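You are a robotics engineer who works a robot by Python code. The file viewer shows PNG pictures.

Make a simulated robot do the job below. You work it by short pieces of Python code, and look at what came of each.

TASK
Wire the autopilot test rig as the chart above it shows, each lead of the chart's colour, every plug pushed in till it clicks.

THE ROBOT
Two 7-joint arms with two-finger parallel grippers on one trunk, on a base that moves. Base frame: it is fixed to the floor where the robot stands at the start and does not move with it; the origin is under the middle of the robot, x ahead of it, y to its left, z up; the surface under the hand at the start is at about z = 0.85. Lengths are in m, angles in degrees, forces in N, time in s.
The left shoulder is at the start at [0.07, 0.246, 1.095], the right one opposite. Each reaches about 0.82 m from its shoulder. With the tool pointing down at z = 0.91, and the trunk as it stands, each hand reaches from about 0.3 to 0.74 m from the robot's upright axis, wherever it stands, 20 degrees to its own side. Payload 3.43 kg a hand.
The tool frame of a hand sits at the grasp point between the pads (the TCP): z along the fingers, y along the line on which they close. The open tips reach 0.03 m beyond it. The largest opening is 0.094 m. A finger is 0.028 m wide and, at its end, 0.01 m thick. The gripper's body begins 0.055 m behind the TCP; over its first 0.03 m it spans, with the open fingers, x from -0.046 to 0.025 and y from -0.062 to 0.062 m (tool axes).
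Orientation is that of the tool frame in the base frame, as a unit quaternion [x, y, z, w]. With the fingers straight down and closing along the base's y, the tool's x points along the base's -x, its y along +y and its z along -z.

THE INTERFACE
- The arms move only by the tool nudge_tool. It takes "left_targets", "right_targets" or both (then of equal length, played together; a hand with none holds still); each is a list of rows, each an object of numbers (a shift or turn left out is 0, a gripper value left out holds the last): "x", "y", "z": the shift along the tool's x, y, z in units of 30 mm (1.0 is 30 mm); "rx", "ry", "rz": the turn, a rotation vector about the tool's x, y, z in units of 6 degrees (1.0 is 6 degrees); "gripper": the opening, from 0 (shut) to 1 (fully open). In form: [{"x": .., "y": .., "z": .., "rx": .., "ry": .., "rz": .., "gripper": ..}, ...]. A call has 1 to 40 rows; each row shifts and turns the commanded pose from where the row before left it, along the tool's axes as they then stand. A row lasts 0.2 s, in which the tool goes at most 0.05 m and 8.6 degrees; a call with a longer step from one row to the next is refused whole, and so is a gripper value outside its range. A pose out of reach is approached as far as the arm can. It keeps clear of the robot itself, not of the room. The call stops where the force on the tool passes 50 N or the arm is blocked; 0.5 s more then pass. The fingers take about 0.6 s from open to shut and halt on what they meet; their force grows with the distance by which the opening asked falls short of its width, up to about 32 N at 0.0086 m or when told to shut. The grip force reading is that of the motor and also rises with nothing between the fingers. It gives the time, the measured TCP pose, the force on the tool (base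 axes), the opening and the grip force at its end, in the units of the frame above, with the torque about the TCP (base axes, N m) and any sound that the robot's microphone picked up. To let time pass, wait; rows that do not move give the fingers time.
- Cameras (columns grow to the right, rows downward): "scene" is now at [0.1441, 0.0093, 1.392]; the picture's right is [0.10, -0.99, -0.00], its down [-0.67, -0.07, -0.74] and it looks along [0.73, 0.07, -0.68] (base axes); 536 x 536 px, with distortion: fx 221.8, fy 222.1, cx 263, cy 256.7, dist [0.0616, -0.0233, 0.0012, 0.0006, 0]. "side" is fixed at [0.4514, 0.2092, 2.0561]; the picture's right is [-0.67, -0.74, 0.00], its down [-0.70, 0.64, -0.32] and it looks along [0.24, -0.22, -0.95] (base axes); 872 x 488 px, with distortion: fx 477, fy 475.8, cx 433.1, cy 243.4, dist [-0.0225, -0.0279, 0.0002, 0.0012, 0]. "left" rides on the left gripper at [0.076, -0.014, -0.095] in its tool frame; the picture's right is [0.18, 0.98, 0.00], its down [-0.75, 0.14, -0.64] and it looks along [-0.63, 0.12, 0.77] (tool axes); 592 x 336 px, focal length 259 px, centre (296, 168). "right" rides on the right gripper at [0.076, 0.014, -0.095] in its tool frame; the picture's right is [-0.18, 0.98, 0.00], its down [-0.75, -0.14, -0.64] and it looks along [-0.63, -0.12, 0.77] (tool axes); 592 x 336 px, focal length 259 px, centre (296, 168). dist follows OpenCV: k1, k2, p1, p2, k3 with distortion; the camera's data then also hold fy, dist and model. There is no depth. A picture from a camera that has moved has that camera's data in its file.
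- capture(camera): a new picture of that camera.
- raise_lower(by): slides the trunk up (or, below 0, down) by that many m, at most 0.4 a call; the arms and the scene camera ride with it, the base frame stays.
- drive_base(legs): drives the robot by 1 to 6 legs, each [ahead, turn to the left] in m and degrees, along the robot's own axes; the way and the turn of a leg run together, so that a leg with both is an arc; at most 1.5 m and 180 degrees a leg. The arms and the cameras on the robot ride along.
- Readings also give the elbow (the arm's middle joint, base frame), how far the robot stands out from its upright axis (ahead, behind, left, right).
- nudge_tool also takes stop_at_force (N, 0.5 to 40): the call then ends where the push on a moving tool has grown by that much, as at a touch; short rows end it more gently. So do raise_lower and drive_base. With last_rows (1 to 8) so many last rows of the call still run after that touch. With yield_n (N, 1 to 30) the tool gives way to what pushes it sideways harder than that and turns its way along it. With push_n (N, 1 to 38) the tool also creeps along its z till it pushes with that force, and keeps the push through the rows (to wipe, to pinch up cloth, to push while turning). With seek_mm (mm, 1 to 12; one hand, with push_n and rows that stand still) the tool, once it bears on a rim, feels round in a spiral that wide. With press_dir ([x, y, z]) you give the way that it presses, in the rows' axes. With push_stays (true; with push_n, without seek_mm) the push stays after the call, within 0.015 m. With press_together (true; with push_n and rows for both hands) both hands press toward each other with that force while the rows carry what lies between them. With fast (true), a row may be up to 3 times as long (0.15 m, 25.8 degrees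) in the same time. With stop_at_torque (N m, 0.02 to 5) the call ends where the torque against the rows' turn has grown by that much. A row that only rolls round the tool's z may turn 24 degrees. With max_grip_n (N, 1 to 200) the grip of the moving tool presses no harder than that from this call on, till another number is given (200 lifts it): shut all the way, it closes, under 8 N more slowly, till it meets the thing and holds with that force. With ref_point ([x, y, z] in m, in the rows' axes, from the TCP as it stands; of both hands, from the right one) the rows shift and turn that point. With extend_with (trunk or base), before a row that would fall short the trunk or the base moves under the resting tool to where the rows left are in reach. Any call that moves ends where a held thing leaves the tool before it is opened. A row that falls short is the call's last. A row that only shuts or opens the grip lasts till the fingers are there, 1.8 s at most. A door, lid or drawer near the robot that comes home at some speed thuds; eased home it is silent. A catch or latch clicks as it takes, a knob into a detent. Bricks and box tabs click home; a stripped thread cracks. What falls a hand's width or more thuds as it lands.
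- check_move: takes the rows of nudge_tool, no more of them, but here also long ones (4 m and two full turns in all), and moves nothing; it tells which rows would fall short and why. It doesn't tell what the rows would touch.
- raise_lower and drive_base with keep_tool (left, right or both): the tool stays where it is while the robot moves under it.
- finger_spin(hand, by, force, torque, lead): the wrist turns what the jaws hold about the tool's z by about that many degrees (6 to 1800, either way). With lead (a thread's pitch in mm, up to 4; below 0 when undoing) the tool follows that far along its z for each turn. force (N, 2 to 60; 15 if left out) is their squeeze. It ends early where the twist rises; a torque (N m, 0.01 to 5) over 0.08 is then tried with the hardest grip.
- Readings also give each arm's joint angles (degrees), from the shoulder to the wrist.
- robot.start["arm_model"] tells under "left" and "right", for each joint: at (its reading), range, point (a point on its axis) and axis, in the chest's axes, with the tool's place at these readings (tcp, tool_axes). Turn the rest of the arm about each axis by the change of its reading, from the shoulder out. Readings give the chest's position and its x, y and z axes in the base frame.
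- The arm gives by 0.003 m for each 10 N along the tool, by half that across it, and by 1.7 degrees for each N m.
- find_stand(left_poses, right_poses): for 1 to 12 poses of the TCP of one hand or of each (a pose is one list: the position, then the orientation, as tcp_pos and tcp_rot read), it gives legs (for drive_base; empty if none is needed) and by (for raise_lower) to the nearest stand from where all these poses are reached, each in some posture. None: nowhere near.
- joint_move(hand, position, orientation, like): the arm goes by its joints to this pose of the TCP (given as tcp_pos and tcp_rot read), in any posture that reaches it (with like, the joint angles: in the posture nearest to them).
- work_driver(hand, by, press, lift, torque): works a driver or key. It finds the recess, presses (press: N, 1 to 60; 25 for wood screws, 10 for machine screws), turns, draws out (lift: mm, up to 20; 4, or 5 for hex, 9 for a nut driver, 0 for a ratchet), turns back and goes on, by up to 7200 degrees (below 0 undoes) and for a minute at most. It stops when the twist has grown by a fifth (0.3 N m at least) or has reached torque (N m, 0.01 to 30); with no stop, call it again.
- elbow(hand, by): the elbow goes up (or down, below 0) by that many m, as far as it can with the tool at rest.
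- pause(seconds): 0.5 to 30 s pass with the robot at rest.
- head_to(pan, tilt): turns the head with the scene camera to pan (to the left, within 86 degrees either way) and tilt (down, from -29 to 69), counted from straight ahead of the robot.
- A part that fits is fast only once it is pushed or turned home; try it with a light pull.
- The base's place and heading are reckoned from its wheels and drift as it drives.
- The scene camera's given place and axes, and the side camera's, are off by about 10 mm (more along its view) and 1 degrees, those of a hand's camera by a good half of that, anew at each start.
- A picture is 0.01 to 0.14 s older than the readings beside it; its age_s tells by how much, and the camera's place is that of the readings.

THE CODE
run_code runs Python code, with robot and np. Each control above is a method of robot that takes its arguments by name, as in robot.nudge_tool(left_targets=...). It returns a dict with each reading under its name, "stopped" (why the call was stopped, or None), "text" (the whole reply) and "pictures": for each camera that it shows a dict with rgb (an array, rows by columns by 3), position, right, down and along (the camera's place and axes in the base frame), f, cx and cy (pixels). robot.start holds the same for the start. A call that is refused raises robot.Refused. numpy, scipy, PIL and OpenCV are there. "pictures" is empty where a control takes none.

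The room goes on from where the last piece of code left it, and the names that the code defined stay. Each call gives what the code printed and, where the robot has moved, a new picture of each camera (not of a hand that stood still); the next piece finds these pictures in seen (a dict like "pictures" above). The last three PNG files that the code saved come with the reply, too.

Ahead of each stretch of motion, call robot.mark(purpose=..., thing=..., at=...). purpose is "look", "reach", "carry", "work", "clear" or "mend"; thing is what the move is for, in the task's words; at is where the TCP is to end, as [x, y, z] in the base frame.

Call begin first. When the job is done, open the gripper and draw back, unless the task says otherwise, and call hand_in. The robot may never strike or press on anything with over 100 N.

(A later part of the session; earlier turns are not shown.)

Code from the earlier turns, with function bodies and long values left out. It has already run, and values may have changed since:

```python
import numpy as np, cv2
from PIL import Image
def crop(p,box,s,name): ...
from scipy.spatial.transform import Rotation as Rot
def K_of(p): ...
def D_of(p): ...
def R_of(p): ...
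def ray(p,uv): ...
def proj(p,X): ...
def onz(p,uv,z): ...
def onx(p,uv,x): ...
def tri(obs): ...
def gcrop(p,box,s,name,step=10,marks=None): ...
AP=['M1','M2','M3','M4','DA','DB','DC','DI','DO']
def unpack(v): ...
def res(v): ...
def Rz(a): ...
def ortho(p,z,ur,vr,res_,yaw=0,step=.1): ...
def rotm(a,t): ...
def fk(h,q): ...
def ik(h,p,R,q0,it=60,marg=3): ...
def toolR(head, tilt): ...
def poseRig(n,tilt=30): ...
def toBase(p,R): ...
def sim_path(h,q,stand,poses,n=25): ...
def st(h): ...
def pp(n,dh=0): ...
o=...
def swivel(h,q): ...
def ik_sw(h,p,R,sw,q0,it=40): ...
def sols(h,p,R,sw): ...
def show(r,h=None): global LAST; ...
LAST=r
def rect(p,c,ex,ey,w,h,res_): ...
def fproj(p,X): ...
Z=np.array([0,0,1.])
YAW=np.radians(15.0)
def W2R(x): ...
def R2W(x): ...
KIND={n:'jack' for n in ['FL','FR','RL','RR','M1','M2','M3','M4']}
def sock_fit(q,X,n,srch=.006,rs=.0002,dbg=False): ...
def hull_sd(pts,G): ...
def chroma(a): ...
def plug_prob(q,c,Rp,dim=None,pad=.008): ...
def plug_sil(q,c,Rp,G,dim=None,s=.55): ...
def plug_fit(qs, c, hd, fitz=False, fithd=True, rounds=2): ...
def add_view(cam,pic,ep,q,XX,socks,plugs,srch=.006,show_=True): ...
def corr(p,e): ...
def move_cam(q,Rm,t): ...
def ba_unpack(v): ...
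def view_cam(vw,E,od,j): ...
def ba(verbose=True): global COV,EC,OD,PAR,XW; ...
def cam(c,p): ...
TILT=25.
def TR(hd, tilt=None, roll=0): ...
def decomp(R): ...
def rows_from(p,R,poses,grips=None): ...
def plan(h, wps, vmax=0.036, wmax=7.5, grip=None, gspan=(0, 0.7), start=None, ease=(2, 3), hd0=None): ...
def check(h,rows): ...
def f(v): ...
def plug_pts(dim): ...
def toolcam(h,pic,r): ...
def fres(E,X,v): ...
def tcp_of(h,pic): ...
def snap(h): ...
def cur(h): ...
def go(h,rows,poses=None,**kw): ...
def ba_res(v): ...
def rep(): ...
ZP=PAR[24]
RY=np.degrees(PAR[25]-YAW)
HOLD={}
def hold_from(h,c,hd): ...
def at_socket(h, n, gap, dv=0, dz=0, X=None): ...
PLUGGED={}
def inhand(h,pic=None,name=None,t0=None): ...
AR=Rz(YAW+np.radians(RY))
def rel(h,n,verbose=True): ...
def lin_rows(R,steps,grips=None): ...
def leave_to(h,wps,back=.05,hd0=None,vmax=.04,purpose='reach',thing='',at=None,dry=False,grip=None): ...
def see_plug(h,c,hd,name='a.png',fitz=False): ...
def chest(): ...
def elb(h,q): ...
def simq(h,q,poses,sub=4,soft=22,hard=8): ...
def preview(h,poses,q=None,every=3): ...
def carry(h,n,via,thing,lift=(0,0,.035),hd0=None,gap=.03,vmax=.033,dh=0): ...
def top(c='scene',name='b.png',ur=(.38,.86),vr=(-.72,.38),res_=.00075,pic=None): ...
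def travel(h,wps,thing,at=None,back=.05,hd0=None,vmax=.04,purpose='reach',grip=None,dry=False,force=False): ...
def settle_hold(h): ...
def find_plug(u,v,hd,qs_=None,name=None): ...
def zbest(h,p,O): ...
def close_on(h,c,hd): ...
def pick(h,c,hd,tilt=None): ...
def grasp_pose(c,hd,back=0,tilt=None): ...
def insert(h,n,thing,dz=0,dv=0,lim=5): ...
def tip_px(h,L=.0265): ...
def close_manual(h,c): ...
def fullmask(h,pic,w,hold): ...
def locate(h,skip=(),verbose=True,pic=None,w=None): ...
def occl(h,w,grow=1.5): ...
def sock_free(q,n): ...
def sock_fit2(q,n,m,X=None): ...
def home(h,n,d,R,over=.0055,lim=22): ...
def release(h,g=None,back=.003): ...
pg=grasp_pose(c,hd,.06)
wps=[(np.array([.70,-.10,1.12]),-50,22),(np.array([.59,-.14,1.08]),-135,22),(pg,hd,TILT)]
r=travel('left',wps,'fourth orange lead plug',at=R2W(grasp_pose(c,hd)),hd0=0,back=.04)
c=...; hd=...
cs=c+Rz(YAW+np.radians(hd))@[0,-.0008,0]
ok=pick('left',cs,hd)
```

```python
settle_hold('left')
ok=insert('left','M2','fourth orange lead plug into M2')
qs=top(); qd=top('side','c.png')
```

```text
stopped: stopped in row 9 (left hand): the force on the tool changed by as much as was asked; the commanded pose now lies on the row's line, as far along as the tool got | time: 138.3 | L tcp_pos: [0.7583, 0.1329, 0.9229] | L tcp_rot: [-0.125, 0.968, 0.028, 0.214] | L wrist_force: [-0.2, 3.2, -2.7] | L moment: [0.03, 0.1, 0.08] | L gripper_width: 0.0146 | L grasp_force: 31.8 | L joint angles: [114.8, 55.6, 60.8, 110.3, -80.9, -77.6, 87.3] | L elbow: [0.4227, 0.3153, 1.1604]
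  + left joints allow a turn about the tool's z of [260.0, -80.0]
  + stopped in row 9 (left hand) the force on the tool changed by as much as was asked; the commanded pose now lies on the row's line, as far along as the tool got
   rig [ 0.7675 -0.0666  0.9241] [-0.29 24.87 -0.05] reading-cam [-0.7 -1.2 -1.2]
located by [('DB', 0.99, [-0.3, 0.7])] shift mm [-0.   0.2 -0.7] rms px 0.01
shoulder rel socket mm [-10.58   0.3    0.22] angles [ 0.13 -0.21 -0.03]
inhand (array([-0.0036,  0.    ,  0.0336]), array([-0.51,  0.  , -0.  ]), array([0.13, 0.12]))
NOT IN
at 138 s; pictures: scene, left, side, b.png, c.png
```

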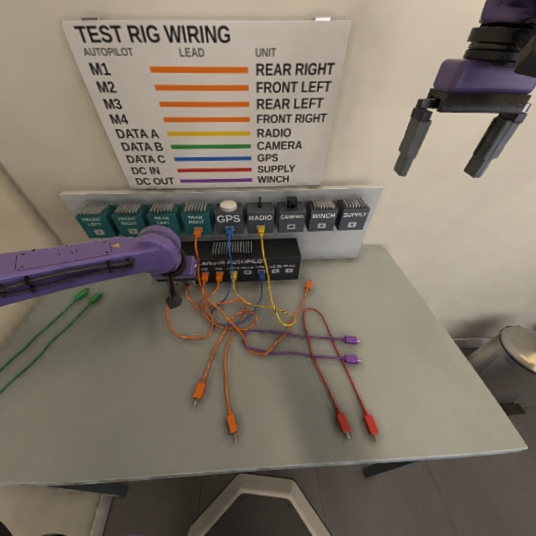

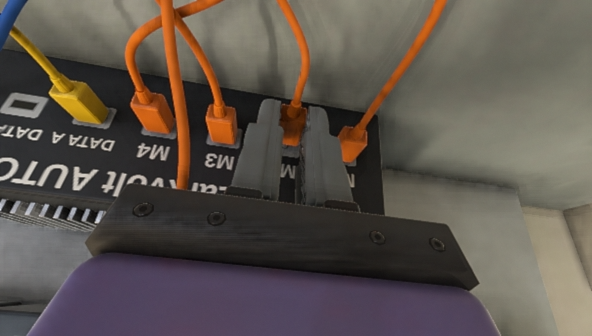

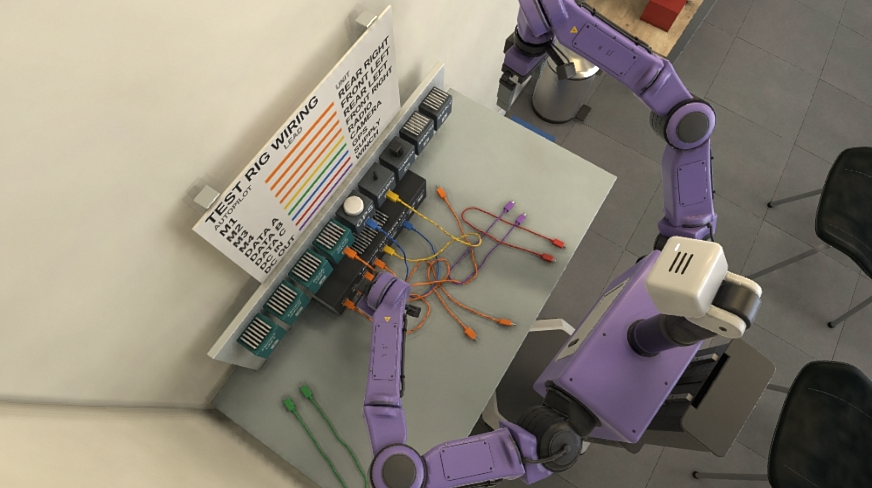

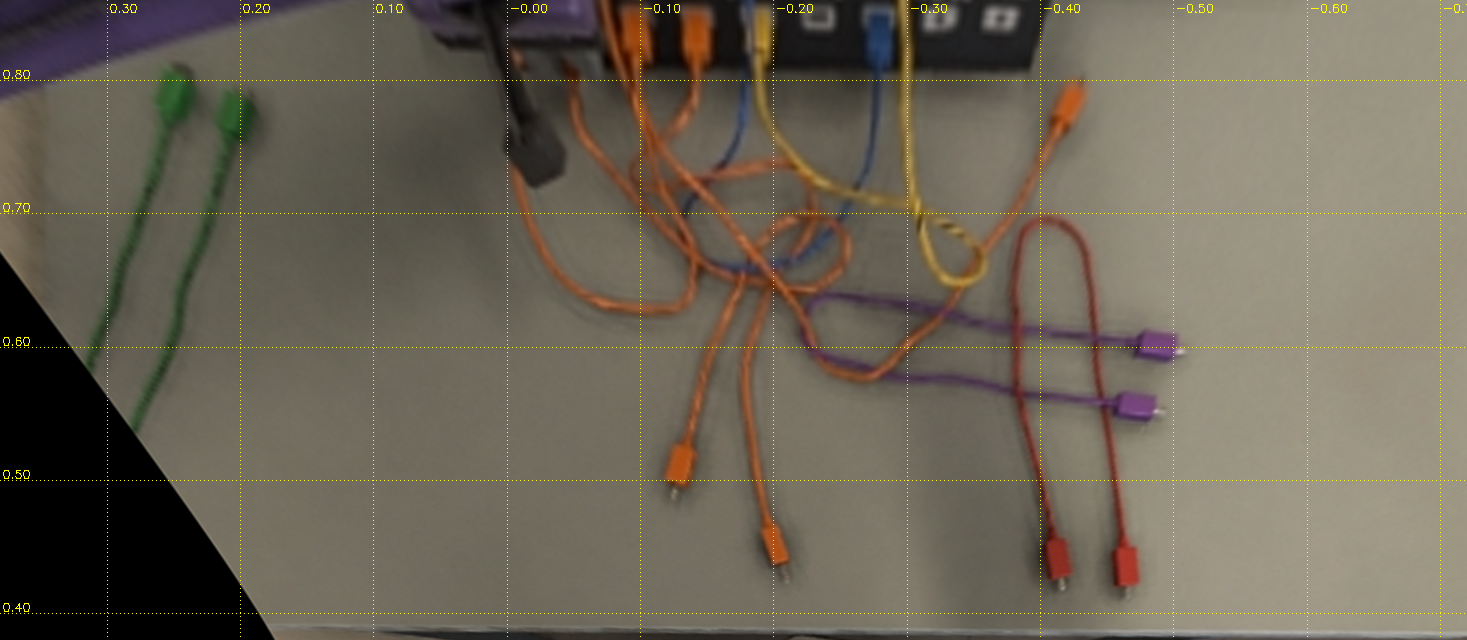

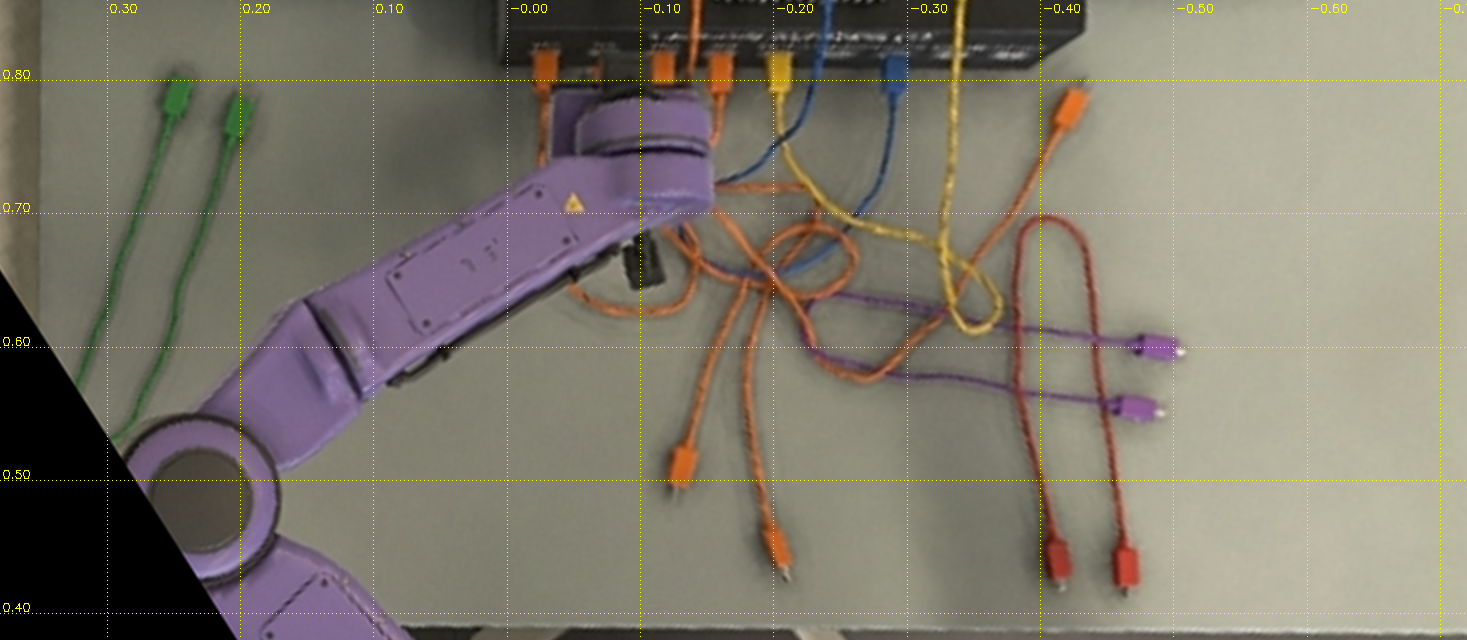

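```python
def home(h,n,d,R,over=.0055,lim=22):
    L=over+.0015-d[0]; k=int(np.ceil(L/.0017)); f=np.array(LAST[h+'_wrist_force'])@AR
    e=np.clip(np.where(abs(f[1:])>1.5,f[1:]*.00017,0),-.0008,.0008); st=[[L/k,0,0] for _ in range(k)]; st[0][1:]=list(e)
    r=go(h,lin_rows(R,st),stop_at_force=lim); d,p,R=rel(h,n); print('inhand',inhand(h,name='a.png'))
    ok='snap' in str(r.get('heard','')) or 'click' in str(r.get('heard',''))
    if ok: PLUGGED[n]=True
    print('CLICKED' if ok else 'no click'); return ok
d,p,R=rel('left','M2'); ok=home('left','M2',d,R,over=.0055)
```

```text
located by [('DB', 0.99, [-0.3, 0.7])] shift mm [-0.   0.2 -0.7] rms px 0.01
shoulder rel socket mm [-10.58   0.3    0.22] angles [ 0.13 -0.21 -0.03]
stopped: None | time: 140.9 | L tcp_pos: [0.7691, 0.1374, 0.9231] | L tcp_rot: [-0.127, 0.969, 0.028, 0.211] | L wrist_force: [-13.1, -0.5, -2.7] | L moment: [0.01, 0.39, 0.1] | L gripper_width: 0.0146 | L grasp_force: 31.5 | L joint angles: [114.3, 53.6, 60.8, 106.7, -79.6, -76.8, 85.3] | L elbow: [0.4302, 0.3118, 1.1664]
  + left joints allow a turn about the tool's z of [250.0, -90.0]
  + heard snap
   rig [ 0.7798 -0.065   0.9234] [-0.1  24.48  0.05] reading-cam [-1.4 -1.3 -0.3]
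located by [('DB', 0.99, [2.4, 0.3])] shift mm [-1.1 -1.1  0.3] rms px 0.02
shoulder rel socket mm [0.52 0.7  0.43] angles [ 0.25 -0.6  -0.  ]
inhand (array([-0.0036,  0.    ,  0.0335]), array([-0.55,  0.  , -0.  ]), array([0.12, 0.1 ]))
CLICKED
at 141 s; pictures: scene, left, side, a.png
```

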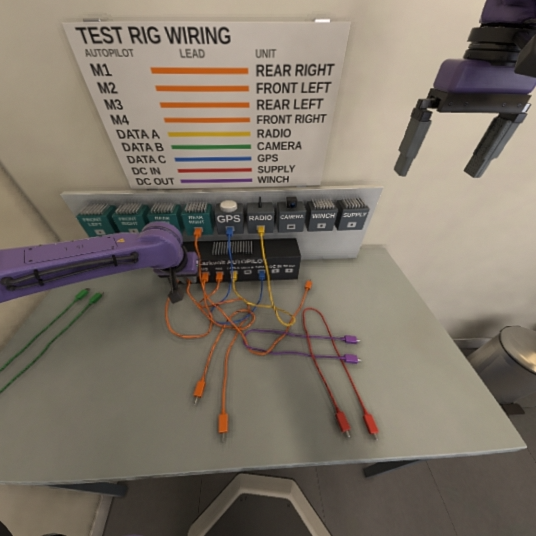

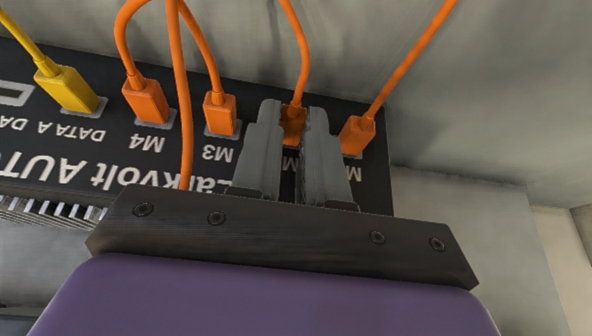

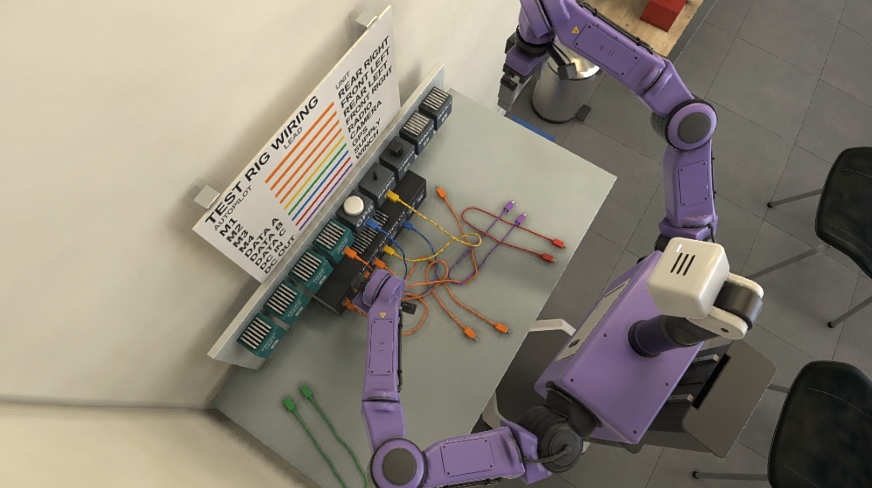

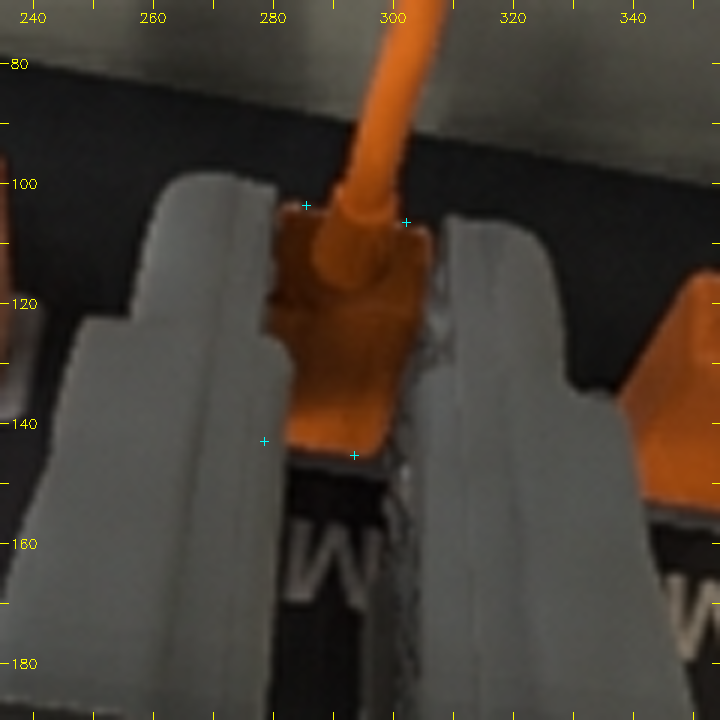

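```python
qs=cam('scene',seen['scene']); qd=cam('side',seen['side'])
c,hd=find_plug(.78,-.42,-27)
pg=grasp_pose(c,hd,.06,30); print(pg)
release('left',.30)
wps=[(np.array([.71,-.12,1.085]),-5,TILT),(np.array([.705,-.33,1.09]),-20,28),(pg,hd,30)]
r=travel('left',wps,'M3 lead, second plug',at=R2W(grasp_pose(c,hd,0,30)),back=.08)
if r: c,hd=see_plug('left',c,hd)
```

```text
plug [ 0.7773 -0.4196  0.8564] -28.0 0.073
[ 0.7351 -0.3971  0.9366]
stopped: None | time: 142.0 | L tcp_pos: [0.7716, 0.1364, 0.9227] | L tcp_rot: [-0.123, 0.968, 0.028, 0.217] | L wrist_force: [0.2, -0.2, 0.2] | L moment: [-0.03, -0.04, -0.01] | L gripper_width: 0.0286 | L grasp_force: 0.0 | L joint angles: [114.3, 54.1, 60.7, 107.4, -80.8, -76.2, 85.3] | L elbow: [0.4301, 0.3142, 1.1636]
  + left joints allow a turn about the tool's z of [250.0, -90.0]
17 every row is in reach
   0 [116.  55.  61. 109. -79. -78.  86.] [0.49  0.195 1.167] 74
   5 [133.  50.  69. 113. -53. -96.  92.] [0.474 0.177 1.232] 72
   10 [126.  18.  76.  93. -56. -88.  89.] [0.529 0.029 1.256] 62
   15 [109.   7.  71.  84. -77. -70.  82.] [ 0.563 -0.034  1.18 ] 65
   16 [107.   6.  71.  83. -78. -69.  81.] [ 0.565 -0.036  1.174] 66
stopped: None | time: 145.8 | L tcp_pos: [0.8123, -0.1961, 0.9385] | L tcp_rot: [0.108, 0.96, -0.029, 0.257] | L wrist_force: [1.0, 0.2, 0.1] | L moment: [-0.01, 0.02, 0.0] | L gripper_width: 0.0286 | L grasp_force: 0.1 | L joint angles: [107.7, 6.0, 70.4, 82.9, -77.9, -69.1, 81.4] | L elbow: [0.5502, 0.1117, 1.1772]
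  + left joints allow a turn about the tool's z of [250.0, -110.0]
   rig [ 0.7341 -0.3981  0.9387] [-27.88  30.    -0.09] reading-cam [-0.2 -1.6 -0.2]
   off aim mm [-1.  -1.   2.1] [ 0.12  0.   -0.09]
located by [('DB', 0.99, [1.2, 0.3]), ('DI', 0.99, [1.4, 0.1]), ('DO', 0.99, [1.4, 0.1])] shift mm [-0.3 -1.4  0. ] rms px 0.04
plug [ 0.7774 -0.42    0.8564] -27.2 err 0.06 moved mm [ 0.2 -0.5  0. ]
at 146 s; pictures: scene, left, side, a.png
```

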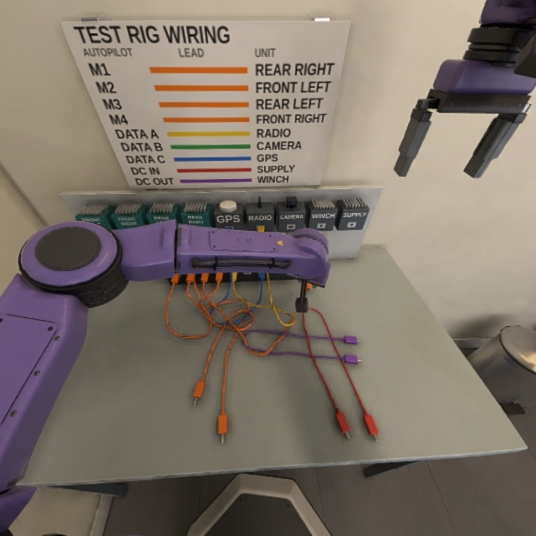

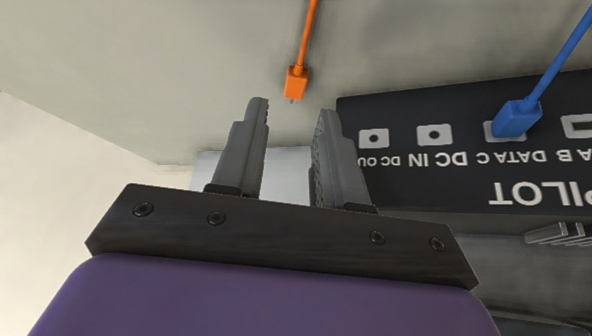

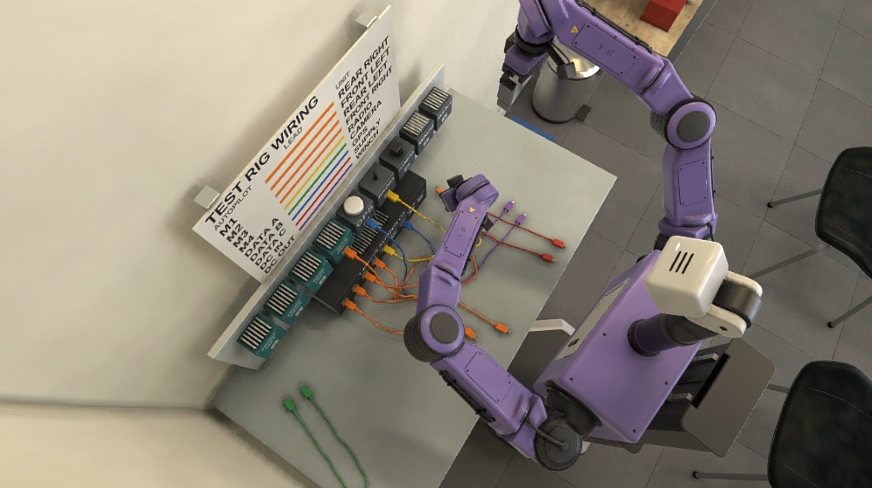

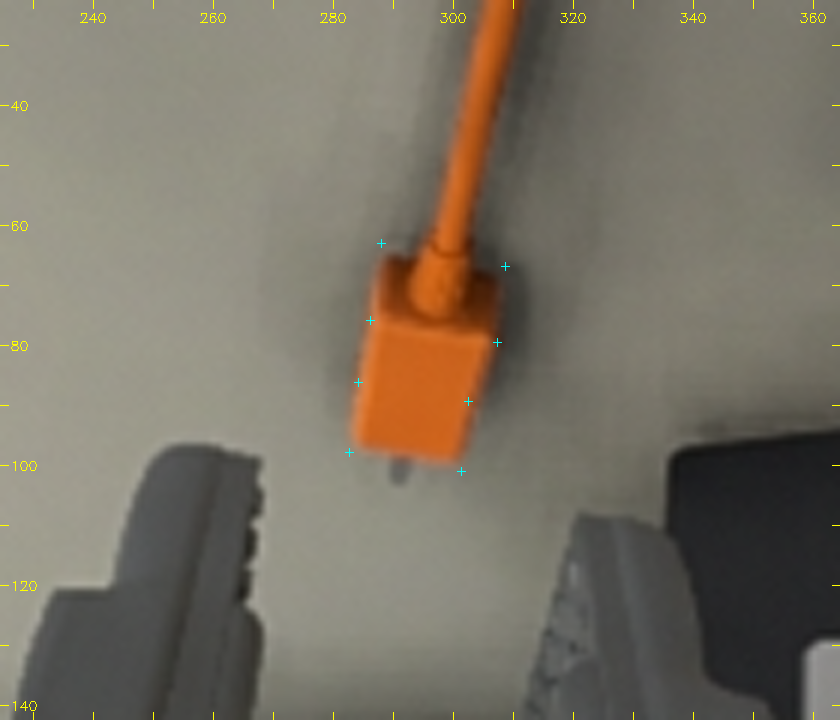

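```python
if pick('left',c,hd,tilt=30):
    carry('left','RL',[(np.array([.635,-.43,1.01]),-40,30),(np.array([.60,-.32,1.085]),-25,30),(np.array([.66,-.14,1.10]),-5,30),(np.array([.745,-.04,1.075]),0,30)],'M3 lead plug to REAR LEFT',lift=(-.02,-.002,.04),gap=.032,dh=-3)
```

```text
stopped: None | time: 147.5 | L tcp_pos: [0.8423, -0.2007, 0.8823] | L tcp_rot: [0.105, 0.96, -0.027, 0.258] | L wrist_force: [-0.7, 1.0, 2.3] | L moment: [0.02, 0.06, 0.01] | L gripper_width: 0.0285 | L grasp_force: 0.1 | L joint angles: [100.3, 1.1, 68.4, 72.5, -82.6, -64.6, 77.3] | L elbow: [0.5646, 0.086, 1.1345]
  + left joints allow a turn about the tool's z of [250.0, -110.0]
   rig [ 0.7623 -0.4108  0.8832] [-27.42  30.14   0.09] reading-cam [-0.6 -1.1 -0.9]
   off aim mm [ 0.7  1.1 -1.4] [-0.26  0.14  0.09]
located by [('DI', 0.99, [1.3, 0.5]), ('DO', 0.99, [1.5, 0.5])] shift mm [-0.6 -1.5 -0.4] rms px 0.04
fingertips in plug frame mm [-1.9 -0.5  0.5] turn -1.0 err 0.09 force [-0.7, 1.0, 2.3]
stopped: None | time: 148.0 | L tcp_pos: [0.8422, -0.2008, 0.8823] | L tcp_rot: [0.105, 0.96, -0.028, 0.259] | L wrist_force: [0.2, 0.6, 3.0] | L moment: [-0.03, -0.01, 0.01] | L gripper_width: 0.0146 | L grasp_force: 31.7 | L joint angles: [100.3, 1.2, 68.3, 72.7, -82.7, -64.4, 77.4] | L elbow: [0.5646, 0.086, 1.1345]
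  + left_mean force [-0.14, 0.28, 2.37]
  + right_mean force [0.2, 0.05, 0.25]
  + left joints allow a turn about the tool's z of [250.0, -110.0]
   rig [ 0.7622 -0.4109  0.8832] [-27.44  30.19   0.02] reading-cam [-0.6 -1.1 -0.9]
located by [('DI', 0.99, [1.2, 0.5]), ('DO', 0.99, [1.5, 0.5])] shift mm [-0.7 -1.4 -0.3] rms px 0.06
inhand (array([-0.0024,  0.    ,  0.0321]), array([ 1.2,  0. , -0. ]), array([-0.09, -0.09]))
HOLD {'t': array([-0.0024,  0.    ,  0.0321]), 'tilt': np.float64(30.164261188647863)} plug frame [ 18.2017   0.     -26.4972]
24 every row is in reach
   0 [101.   2.  69.  74. -82. -65.  77.] [ 0.566 -0.06   1.143] 67
   5 [114.   6.  77.  94. -72. -73.  80.] [ 0.55  -0.037  1.21 ] 65
   10 [132.  23.  79. 113. -56. -85.  98.] [0.504 0.052 1.279] 57
   15 [140.  46.  70. 123. -53. -94. 103.] [0.46  0.164 1.258] 64
   20 [135.  62.  65. 115. -63. -95.  88.] [0.442 0.221 1.2  ] 79
   23 [129.  61.  64. 107. -67. -89.  79.] [0.454 0.217 1.189] 79
stopped: None | time: 153.2 | L tcp_pos: [0.7626, 0.181, 1.059] | L tcp_rot: [-0.123, 0.958, 0.035, 0.258] | L wrist_force: [-0.8, 0.6, -0.4] | L moment: [-0.01, 0.05, 0.01] | L gripper_width: 0.0146 | L grasp_force: 31.5 | L joint angles: [129.8, 60.7, 63.7, 106.8, -67.3, -89.0, 79.0] | L elbow: [0.3832, 0.3274, 1.1902]
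  + left joints allow a turn about the tool's z of [250.0, -180.0]
   rig [ 0.782  -0.0206  1.0578] [-0.19 30.09  0.14] reading-cam [ 1.4 -1.9  1.2]
   off aim mm [0.9 4.  0.6] [ 0.2  -0.07  0.14]
inhand (array([-0.0024,  0.    ,  0.032 ]), array([-0.06,  0.  , -0.  ]), array([0.06, 0.05]))
located by [('FL', 0.99, [1.6, -1.9]), ('FR', 0.99, [1.2, -1.9])] shift mm [ 1.  -0.7  1.4] rms px 0.03
shoulder rel socket mm [-30.17   3.46   1.93] angles [ 0.19 -0.05  0.16]
at 153 s; pictures: scene, left, side, a.png
```

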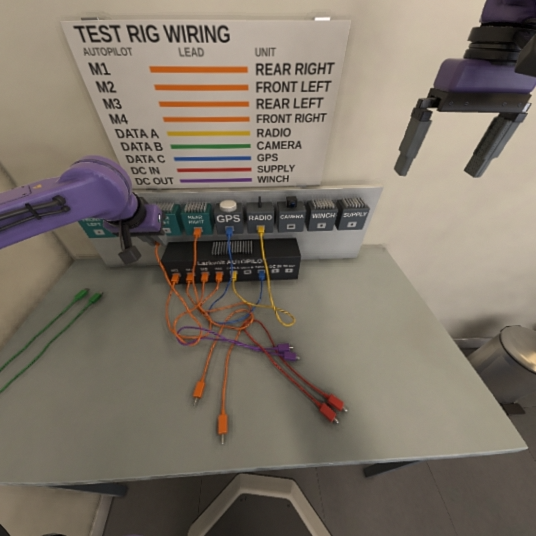

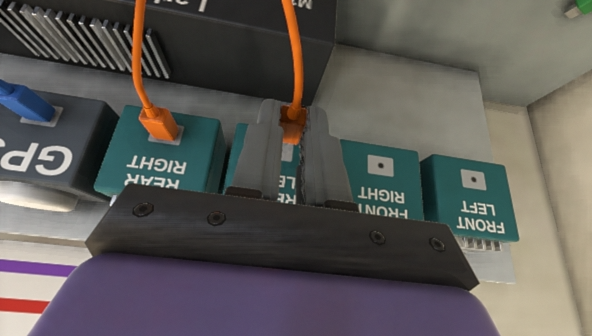

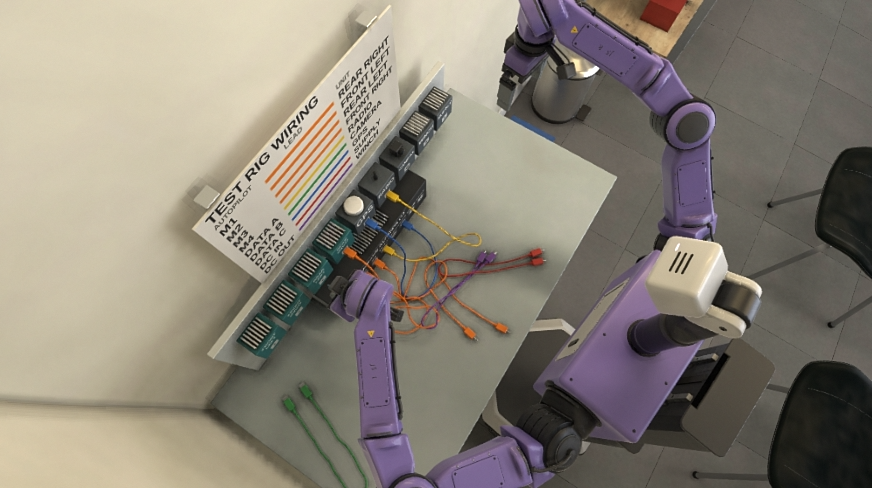

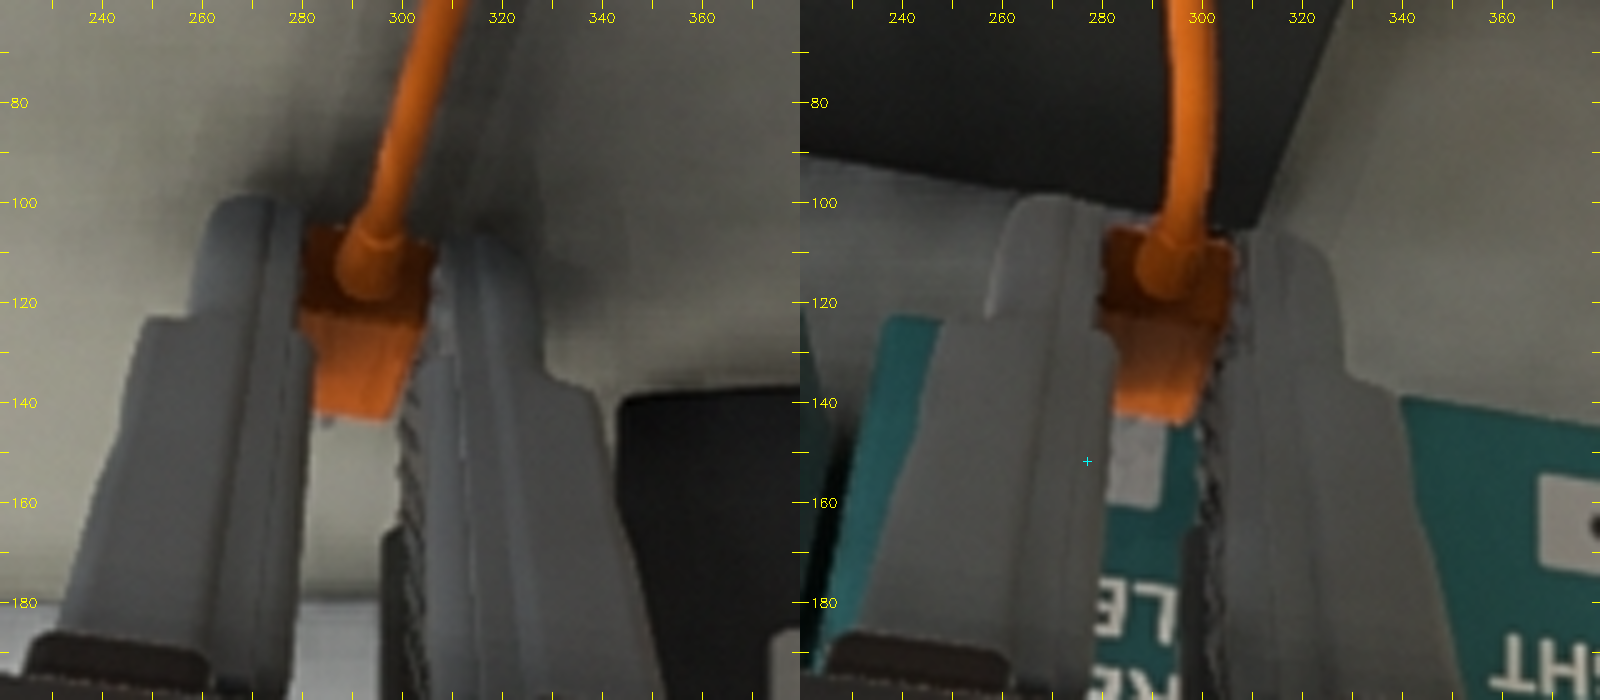

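```python
def insert(h,n,thing,dz=0,dv=0,lim=5):
    tip=.014 if KIND[n]=='jack' else .010; seat=.0012 if n in AP else -.0004
    d,p,R=rel(h,n,False); H=HOLD[h]; c0=p+R@H['t']; R1=TR(RY,H['tilt']); dr=Rot.from_matrix(R1@R.T).as_rotvec()
    g1=seat-tip-.004; g2=seat-.005; L=g1-d[0]; k=max(3,int(np.ceil(L/.005))); poses=[]
    for i in range(1,k+1):
        f=min(1,i/max(1,k-1)); cc=c0+AR@np.array([L*i/k,(dv-d[1])*f,(dz-d[2])*f]); Ri=Rot.from_rotvec(dr*f).as_matrix()@R; poses.append((cc-Ri@H['t'],Ri))
    m=int(np.ceil((g2-g1)/.0025))
    for i in range(1,m+1): poses.append((poses[k-1][0]+AR[:,0]*(g2-g1)*i/m,R1))
    robot.mark(purpose='work',thing=thing,at=list(p-AR@d))
    r=go(h,rows_from(p,R,poses),stop_at_force=lim); d,p,R=rel(h,n); o=inhand(h); print('inhand',o)
    if d[0]<seat-tip+.0015 or (not np.isnan(o[1][0]) and abs(o[1][0])>1.8): print('NOT IN'); return False
    return home(h,n,d,R,over=seat+.0045)
settle_hold('left')
ok=insert('left','RL','M3 lead plug into REAR LEFT')
qs=top(ur=(.38,.86),vr=(-.55,.1),res_=.0005); qd=top('side','c.png',ur=(.38,.86),vr=(-.55,.1),res_=.0005)
```

```text
stopped: stopped in row 9 (left hand): the force on the tool changed by as much as was asked; the commanded pose now lies on the row's line, as far along as the tool got | time: 155.7 | L tcp_pos: [0.7836, 0.1827, 1.0562] | L tcp_rot: [-0.127, 0.958, 0.038, 0.256] | L wrist_force: [0.5, 2.4, 1.0] | L moment: [0.07, -0.07, 0.1] | L gripper_width: 0.0146 | L grasp_force: 32.2 | L joint angles: [128.2, 56.9, 63.3, 101.5, -67.4, -86.8, 76.8] | L elbow: [0.399, 0.319, 1.1987]
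  + left joints allow a turn about the tool's z of [250.0, -100.0]
  + stopped in row 9 (left hand) the force on the tool changed by as much as was asked; the commanded pose now lies on the row's line, as far along as the tool got
   rig [ 0.8054 -0.0261  1.0576] [ 0.22 30.08  0.34] reading-cam [-1.2 -0.3 -1.4]
located by [('FL', 0.99, [-1.0, 0.3]), ('FR', 0.99, [-1.1, 0.3])] shift mm [-0.2  0.9 -0.3] rms px 0.07
shoulder rel socket mm [-8.04  0.    0.02] angles [ 0.58 -0.07  0.34]
inhand (array([-0.0026,  0.    ,  0.0322]), array([0.29, 0.  , 0.  ]), array([0.07, 0.06]))
stopped: None | time: 158.1 | L tcp_pos: [0.7924, 0.1855, 1.0572] | L tcp_rot: [-0.125, 0.958, 0.035, 0.256] | L wrist_force: [-10.2, 0.5, 1.6] | L moment: [0.04, 0.17, 0.16] | L gripper_width: 0.0146 | L grasp_force: 31.8 | L joint angles: [127.3, 55.6, 63.3, 98.8, -67.0, -85.6, 74.7] | L elbow: [0.4036, 0.3136, 1.1966]
  + left joints allow a turn about the tool's z of [250.0, -100.0]
  + heard snap
   rig [ 0.8123 -0.025   1.0572] [-0.19 29.93  0.17] reading-cam [ 1.1 -0.9 -0. ]
located by [('FL', 0.99, [1.1, -0.6]), ('FR', 0.99, [0.4, -0.6])] shift mm [0.9 0.2 0.1] rms px 0.06
shoulder rel socket mm [0.   0.13 0.01] angles [ 0.15 -0.23  0.15]
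inhand (array([-0.0026,  0.    ,  0.0322]), array([ 0.26,  0.  , -0.  ]), array([0.06, 0.06]))
CLICKED
at 158 s; pictures: scene, left, side, a.png, b.png, c.png
```

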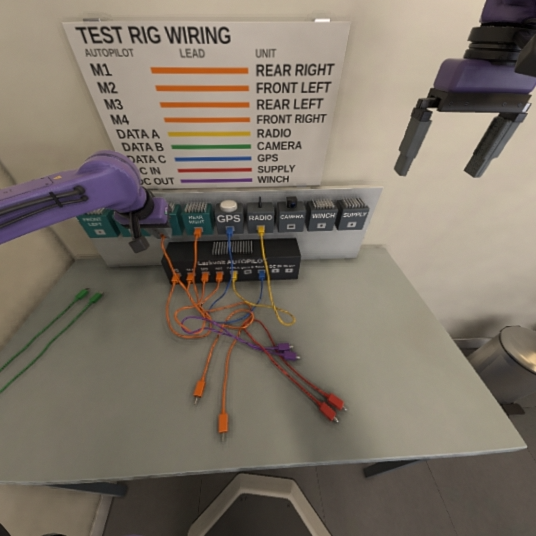

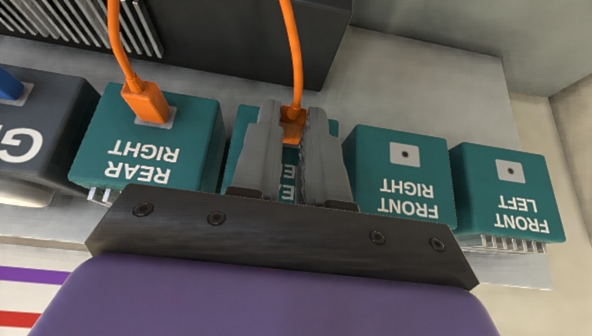

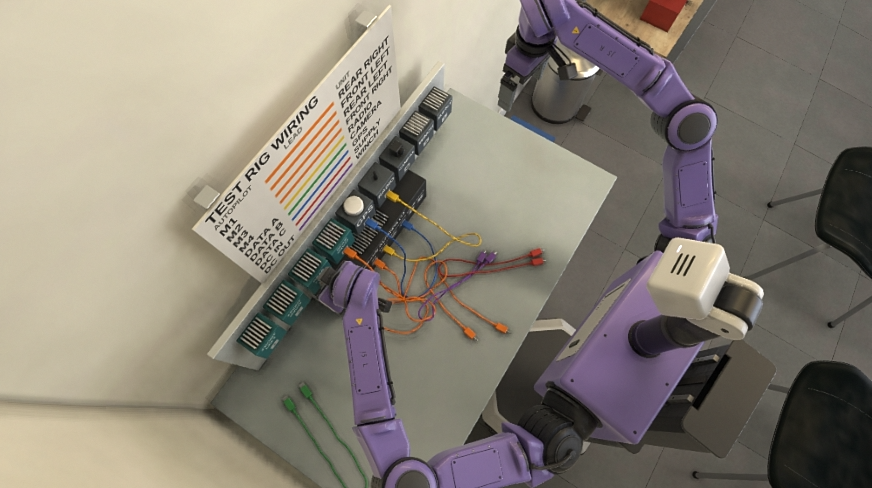

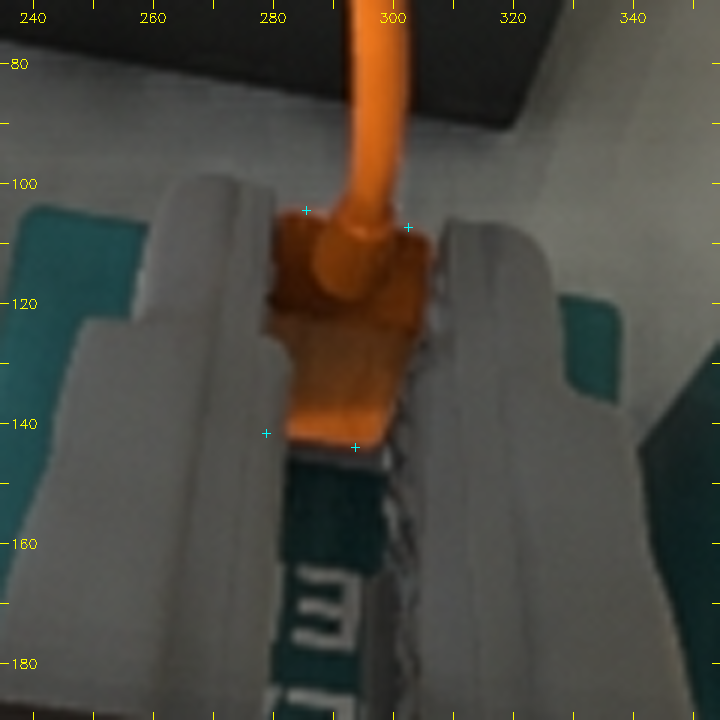

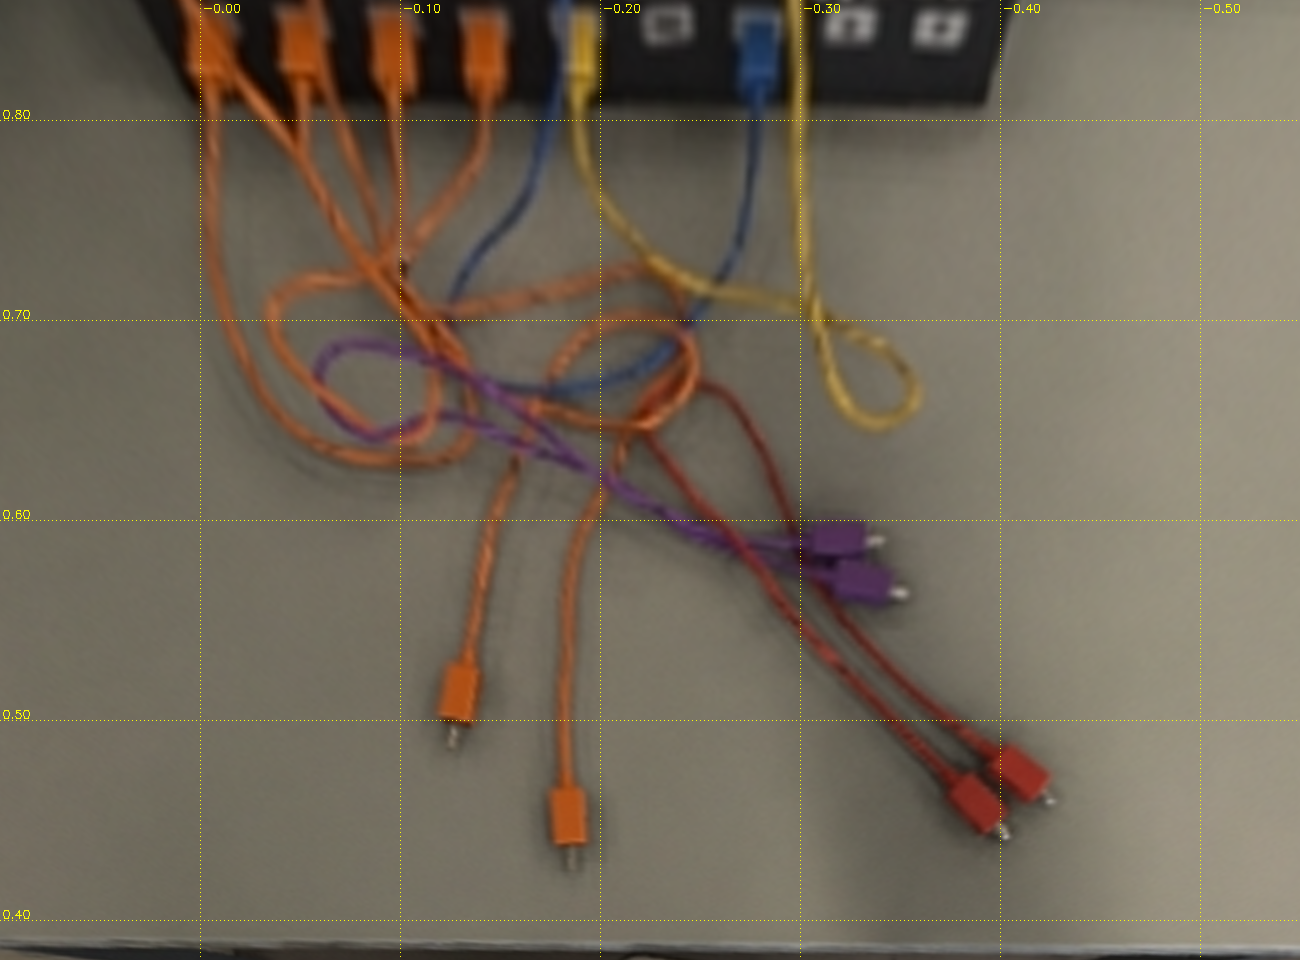

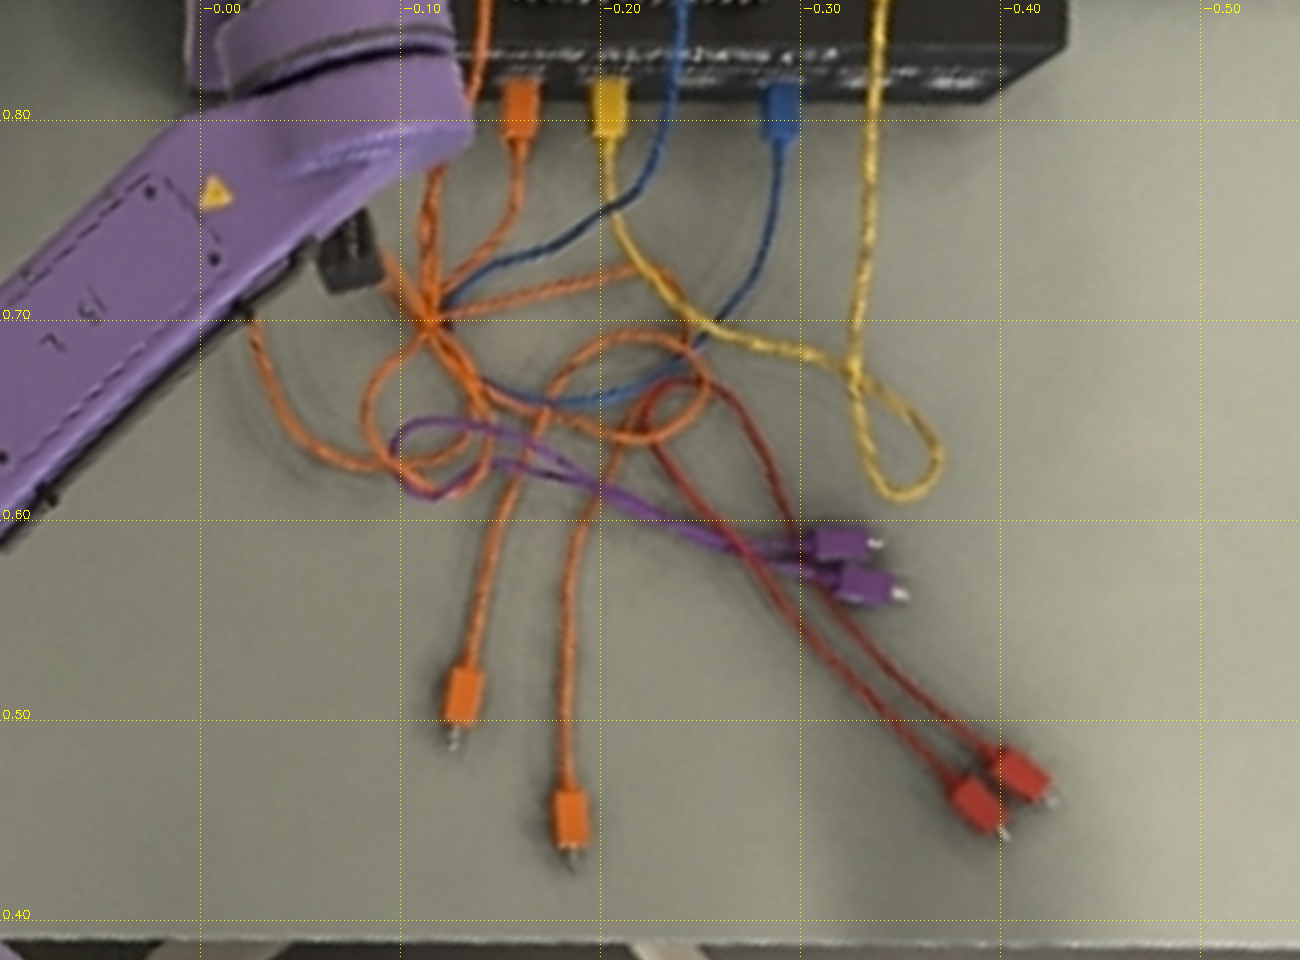

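```python
FP={}
for n,(u,v,h_) in dict(R1=(.458,-.387,-135),R2=(.473,-.41,-128),Pf=(.589,-.318,-90),Pn=(.569,-.331,-100)).items(): print(n,end=' '); FP[n]=find_plug(u,v,h_)
Image.fromarray(np.hstack([np.vstack([ortho(q,ZP,(.43,.51),(-.45,-.35),.0002,YAW,.02),ortho(q,ZP,(.54,.62),(-.37,-.27),.0002,YAW,.02)]) for q in(qs,qd)])).save('a.png')
o,Rc=chest(); print(W2R(o))
def wrist_tab(h,name,p,hd,tilts=(25,),sws=(20,40,60,80),dz=0):
    for tl in tilts:
        R=TR(hd,tl); pp_=R2W(p)-.03*R[:,2]
        for sw in sws:
            s=sols(h,Rc.T@(pp_-o-Z*dz),Rc.T@R,sw); print(name,tl,sw,dz,'(+)',np.round(s.get(1,[])),'(-)',np.round(s.get(-1,[]))[4:])
wrist_tab('right','SUP',W2R(XW['SUP'])-[.014,0,0],0,(20,25,32)); wrist_tab('right','SUP',W2R(XW['SUP'])-[.014,0,0],0,(25,),dz=.1)
wrist_tab('right','WIN',W2R(XW['WIN'])-[.014,0,0],0); wrist_tab('right','R1',[.458,-.387,.857],-135); wrist_tab('right','P',[.57,-.33,.857],-95); wrist_tab('right','DI',W2R(XW['DI'])-[.014,0,0],0)
```

```text
R1 plug [ 0.4587 -0.3875  0.8564] -134.4 0.251
R2 plug [ 0.4729 -0.407   0.8564] -126.4 0.268
Pf plug [ 0.5537 -0.3156  0.8564] -160.3 0.507
Pn plug [ 0.5533 -0.3135  0.8564] -154.7 0.159
Traceback (most recent call last):
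  File "code69", line 4, in <module>
    Image.fromarray(np.hstack([np.vstack([ortho(q,ZP,(.43,.51),(-.45,-.35),.0002,YAW,.02),ortho(q,ZP,(.54,.62),(-.37,-.27),.0002,YAW,.02)]) for q in(qs,qd)])).save('a.png')
                               ~~~~~~~~~^^^^^^^^^^^^^^^^^^^^^^^^^^^^^^^^^^^^^^^^^^^^^^^^^^^^^^^^^^^^^^^^^^^^^^^^^^^^^^^^^^^^^^^^^^^^^^^^^^^
ValueError: all the input array dimensions except for the concatenation axis must match exactly, but along dimension 1, the array at index 0 has size 501 and the array at index 1 has size 500
at 158 s; pictures: none, as the robot has not moved
```

```python
Image.fromarray(np.hstack([np.vstack([ortho(q,ZP,(.43,.51),(-.45,-.35),.0002,YAW,.02)[:400,:500],ortho(q,ZP,(.54,.62),(-.37,-.27),.0002,YAW,.02)[:400,:500]]) for q in(qs,qd)])).save('a.png')
o,Rc=chest(); print(W2R(o))
def wrist_tab(h,name,p,hd,tilts=(25,),sws=(20,40,60,80),dz=0):
    for tl in tilts:
        R=TR(hd,tl); pp_=R2W(p)-.03*R[:,2]
        for sw in sws:
            s=sols(h,Rc.T@(pp_-o-Z*dz),Rc.T@R,sw); print(name,tl,sw,dz,'(+)',np.round(s.get(1,[])),'(-)',np.round(s.get(-1,[]))[4:])
wrist_tab('right','SUP',W2R(XW['SUP'])-[.014,0,0],0,(20,25,32)); wrist_tab('right','SUP',W2R(XW['SUP'])-[.014,0,0],0,(25,),dz=.1)
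wrist_tab('right','WIN',W2R(XW['WIN'])-[.014,0,0],0); wrist_tab('right','R1',[.458,-.387,.857],-135); wrist_tab('right','P',[.57,-.33,.857],-95); wrist_tab('right','DI',W2R(XW['DI'])-[.014,0,0],0)
```

```text
[ 0.1791 -0.234   1.0969]
SUP 20 20 0 (+) [137.   9.  19.  65. 140.  66. 168.] (-) [ -4. -66.  25.]
SUP 20 40 0 (+) [132.  19.  37.  65. 115.  73. 176.] (-) [-24. -73.  36.]
SUP 20 60 0 (+) [123.  27.  57.  65.  92.  83. 179.] (-) [-41. -83.  46.]
SUP 20 80 0 (+) [110.  31.  79.  65.  69.  95. 177.] (-) [-54. -95.  54.]
SUP 25 20 0 (+) [141.  10.  19.  72. 141.  56. 174.] (-) [ -9. -56.  23.]
SUP 25 40 0 (+) [ 135.   21.   36.   72.  115.   64. -177.] (-) [-31. -64.  37.]
SUP 25 60 0 (+) [ 125.   30.   56.   72.   91.   75. -175.] (-) [-47. -75.  48.]
SUP 25 80 0 (+) [ 111.   35.   79.   72.   68.   89. -177.] (-) [-60. -89.  55.]
SUP 32 20 0 (+) [ 145.   12.   18.   81.  141.   43. -179.] (-) [-17. -43.  23.]
SUP 32 40 0 (+) [ 138.   24.   34.   81.  112.   52. -168.] (-) [-41. -52.  40.]
SUP 32 60 0 (+) [ 127.   34.   54.   81.   87.   65. -165.] (-) [-57. -65.  51.]
SUP 32 80 0 (+) [ 112.   40.   78.   81.   66.   80. -168.] (-) [-69. -80.  57.]
SUP 25 20 0.1 (+) [ 133.   11.   18.   77.  140.   41. -178.] (-) [-19. -41.  24.]
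SUP 25 40 0.1 (+) [ 127.   23.   34.   77.  111.   51. -167.] (-) [-43. -51.  40.]
SUP 25 60 0.1 (+) [ 116.   32.   54.   77.   86.   64. -165.] (-) [-59. -64.  50.]
SUP 25 80 0.1 (+) [ 102.   38.   78.   77.   65.   78. -168.] (-) [-71. -78.  56.]
WIN 25 20 0 (+) [ 140.    4.   26.   72.  136.   57. -175.] (-) [-14. -57.  35.]
WIN 25 40 0 (+) [ 133.   15.   43.   72.  110.   66. -167.] (-) [-34. -66.  49.]
WIN 25 60 0 (+) [ 122.   22.   62.   72.   86.   78. -166.] (-) [-50. -78.  58.]
WIN 25 80 0 (+) [ 109.   26.   83.   72.   64.   91. -169.] (-) [-62. -91.  65.]
R1 25 20 0 (+) [145.  -2.  39. 122. 130.  69. -10.] (-) [ -12.  -69. -153.]
R1 25 40 0 (+) [132.  12.  48. 122. 108.  82.  -1.] (-) [ -25.  -82. -134.]
R1 25 60 0 (+) [117.  23.  60. 122.  87.  99.   2.] (-) [ -32.  -99. -118.]
R1 25 80 0 (+) [ 98.  30.  76. 122.  64. 121.  -3.] (-) [ -33. -121. -101.]
P 25 20 0 (+) [137. -13.  43. 101. 115.  77. -43.] (-) [ -22.  -77. -180.]
P 25 40 0 (+) [125.  -2.  53. 101.  93.  91. -39.] (-) [ -33.  -91. -165.]
P 25 60 0 (+) [111.   6.  65. 101.  70. 109. -42.] (-) [ -40. -109. -151.]
P 25 80 0 (+) [ 95.  11.  79. 101.  44. 131. -52.] (-) [ -41. -131. -137.]
DI 25 20 0 (+) [ 130.   -7.   32.   80.  121.   42. -141.] (-) [-37. -42.  61.]
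DI 25 40 0 (+) [ 121.    3.   47.   80.   95.   54. -135.] (-) [-56. -54.  74.]
DI 25 60 0 (+) [ 110.   11.   63.   80.   73.   68. -137.] (-) [-70. -68.  81.]
DI 25 80 0 (+) [  97.   15.   81.   80.   52.   83. -143.] (-) [-80. -83.  84.]
at 158 s; pictures: a.png
```

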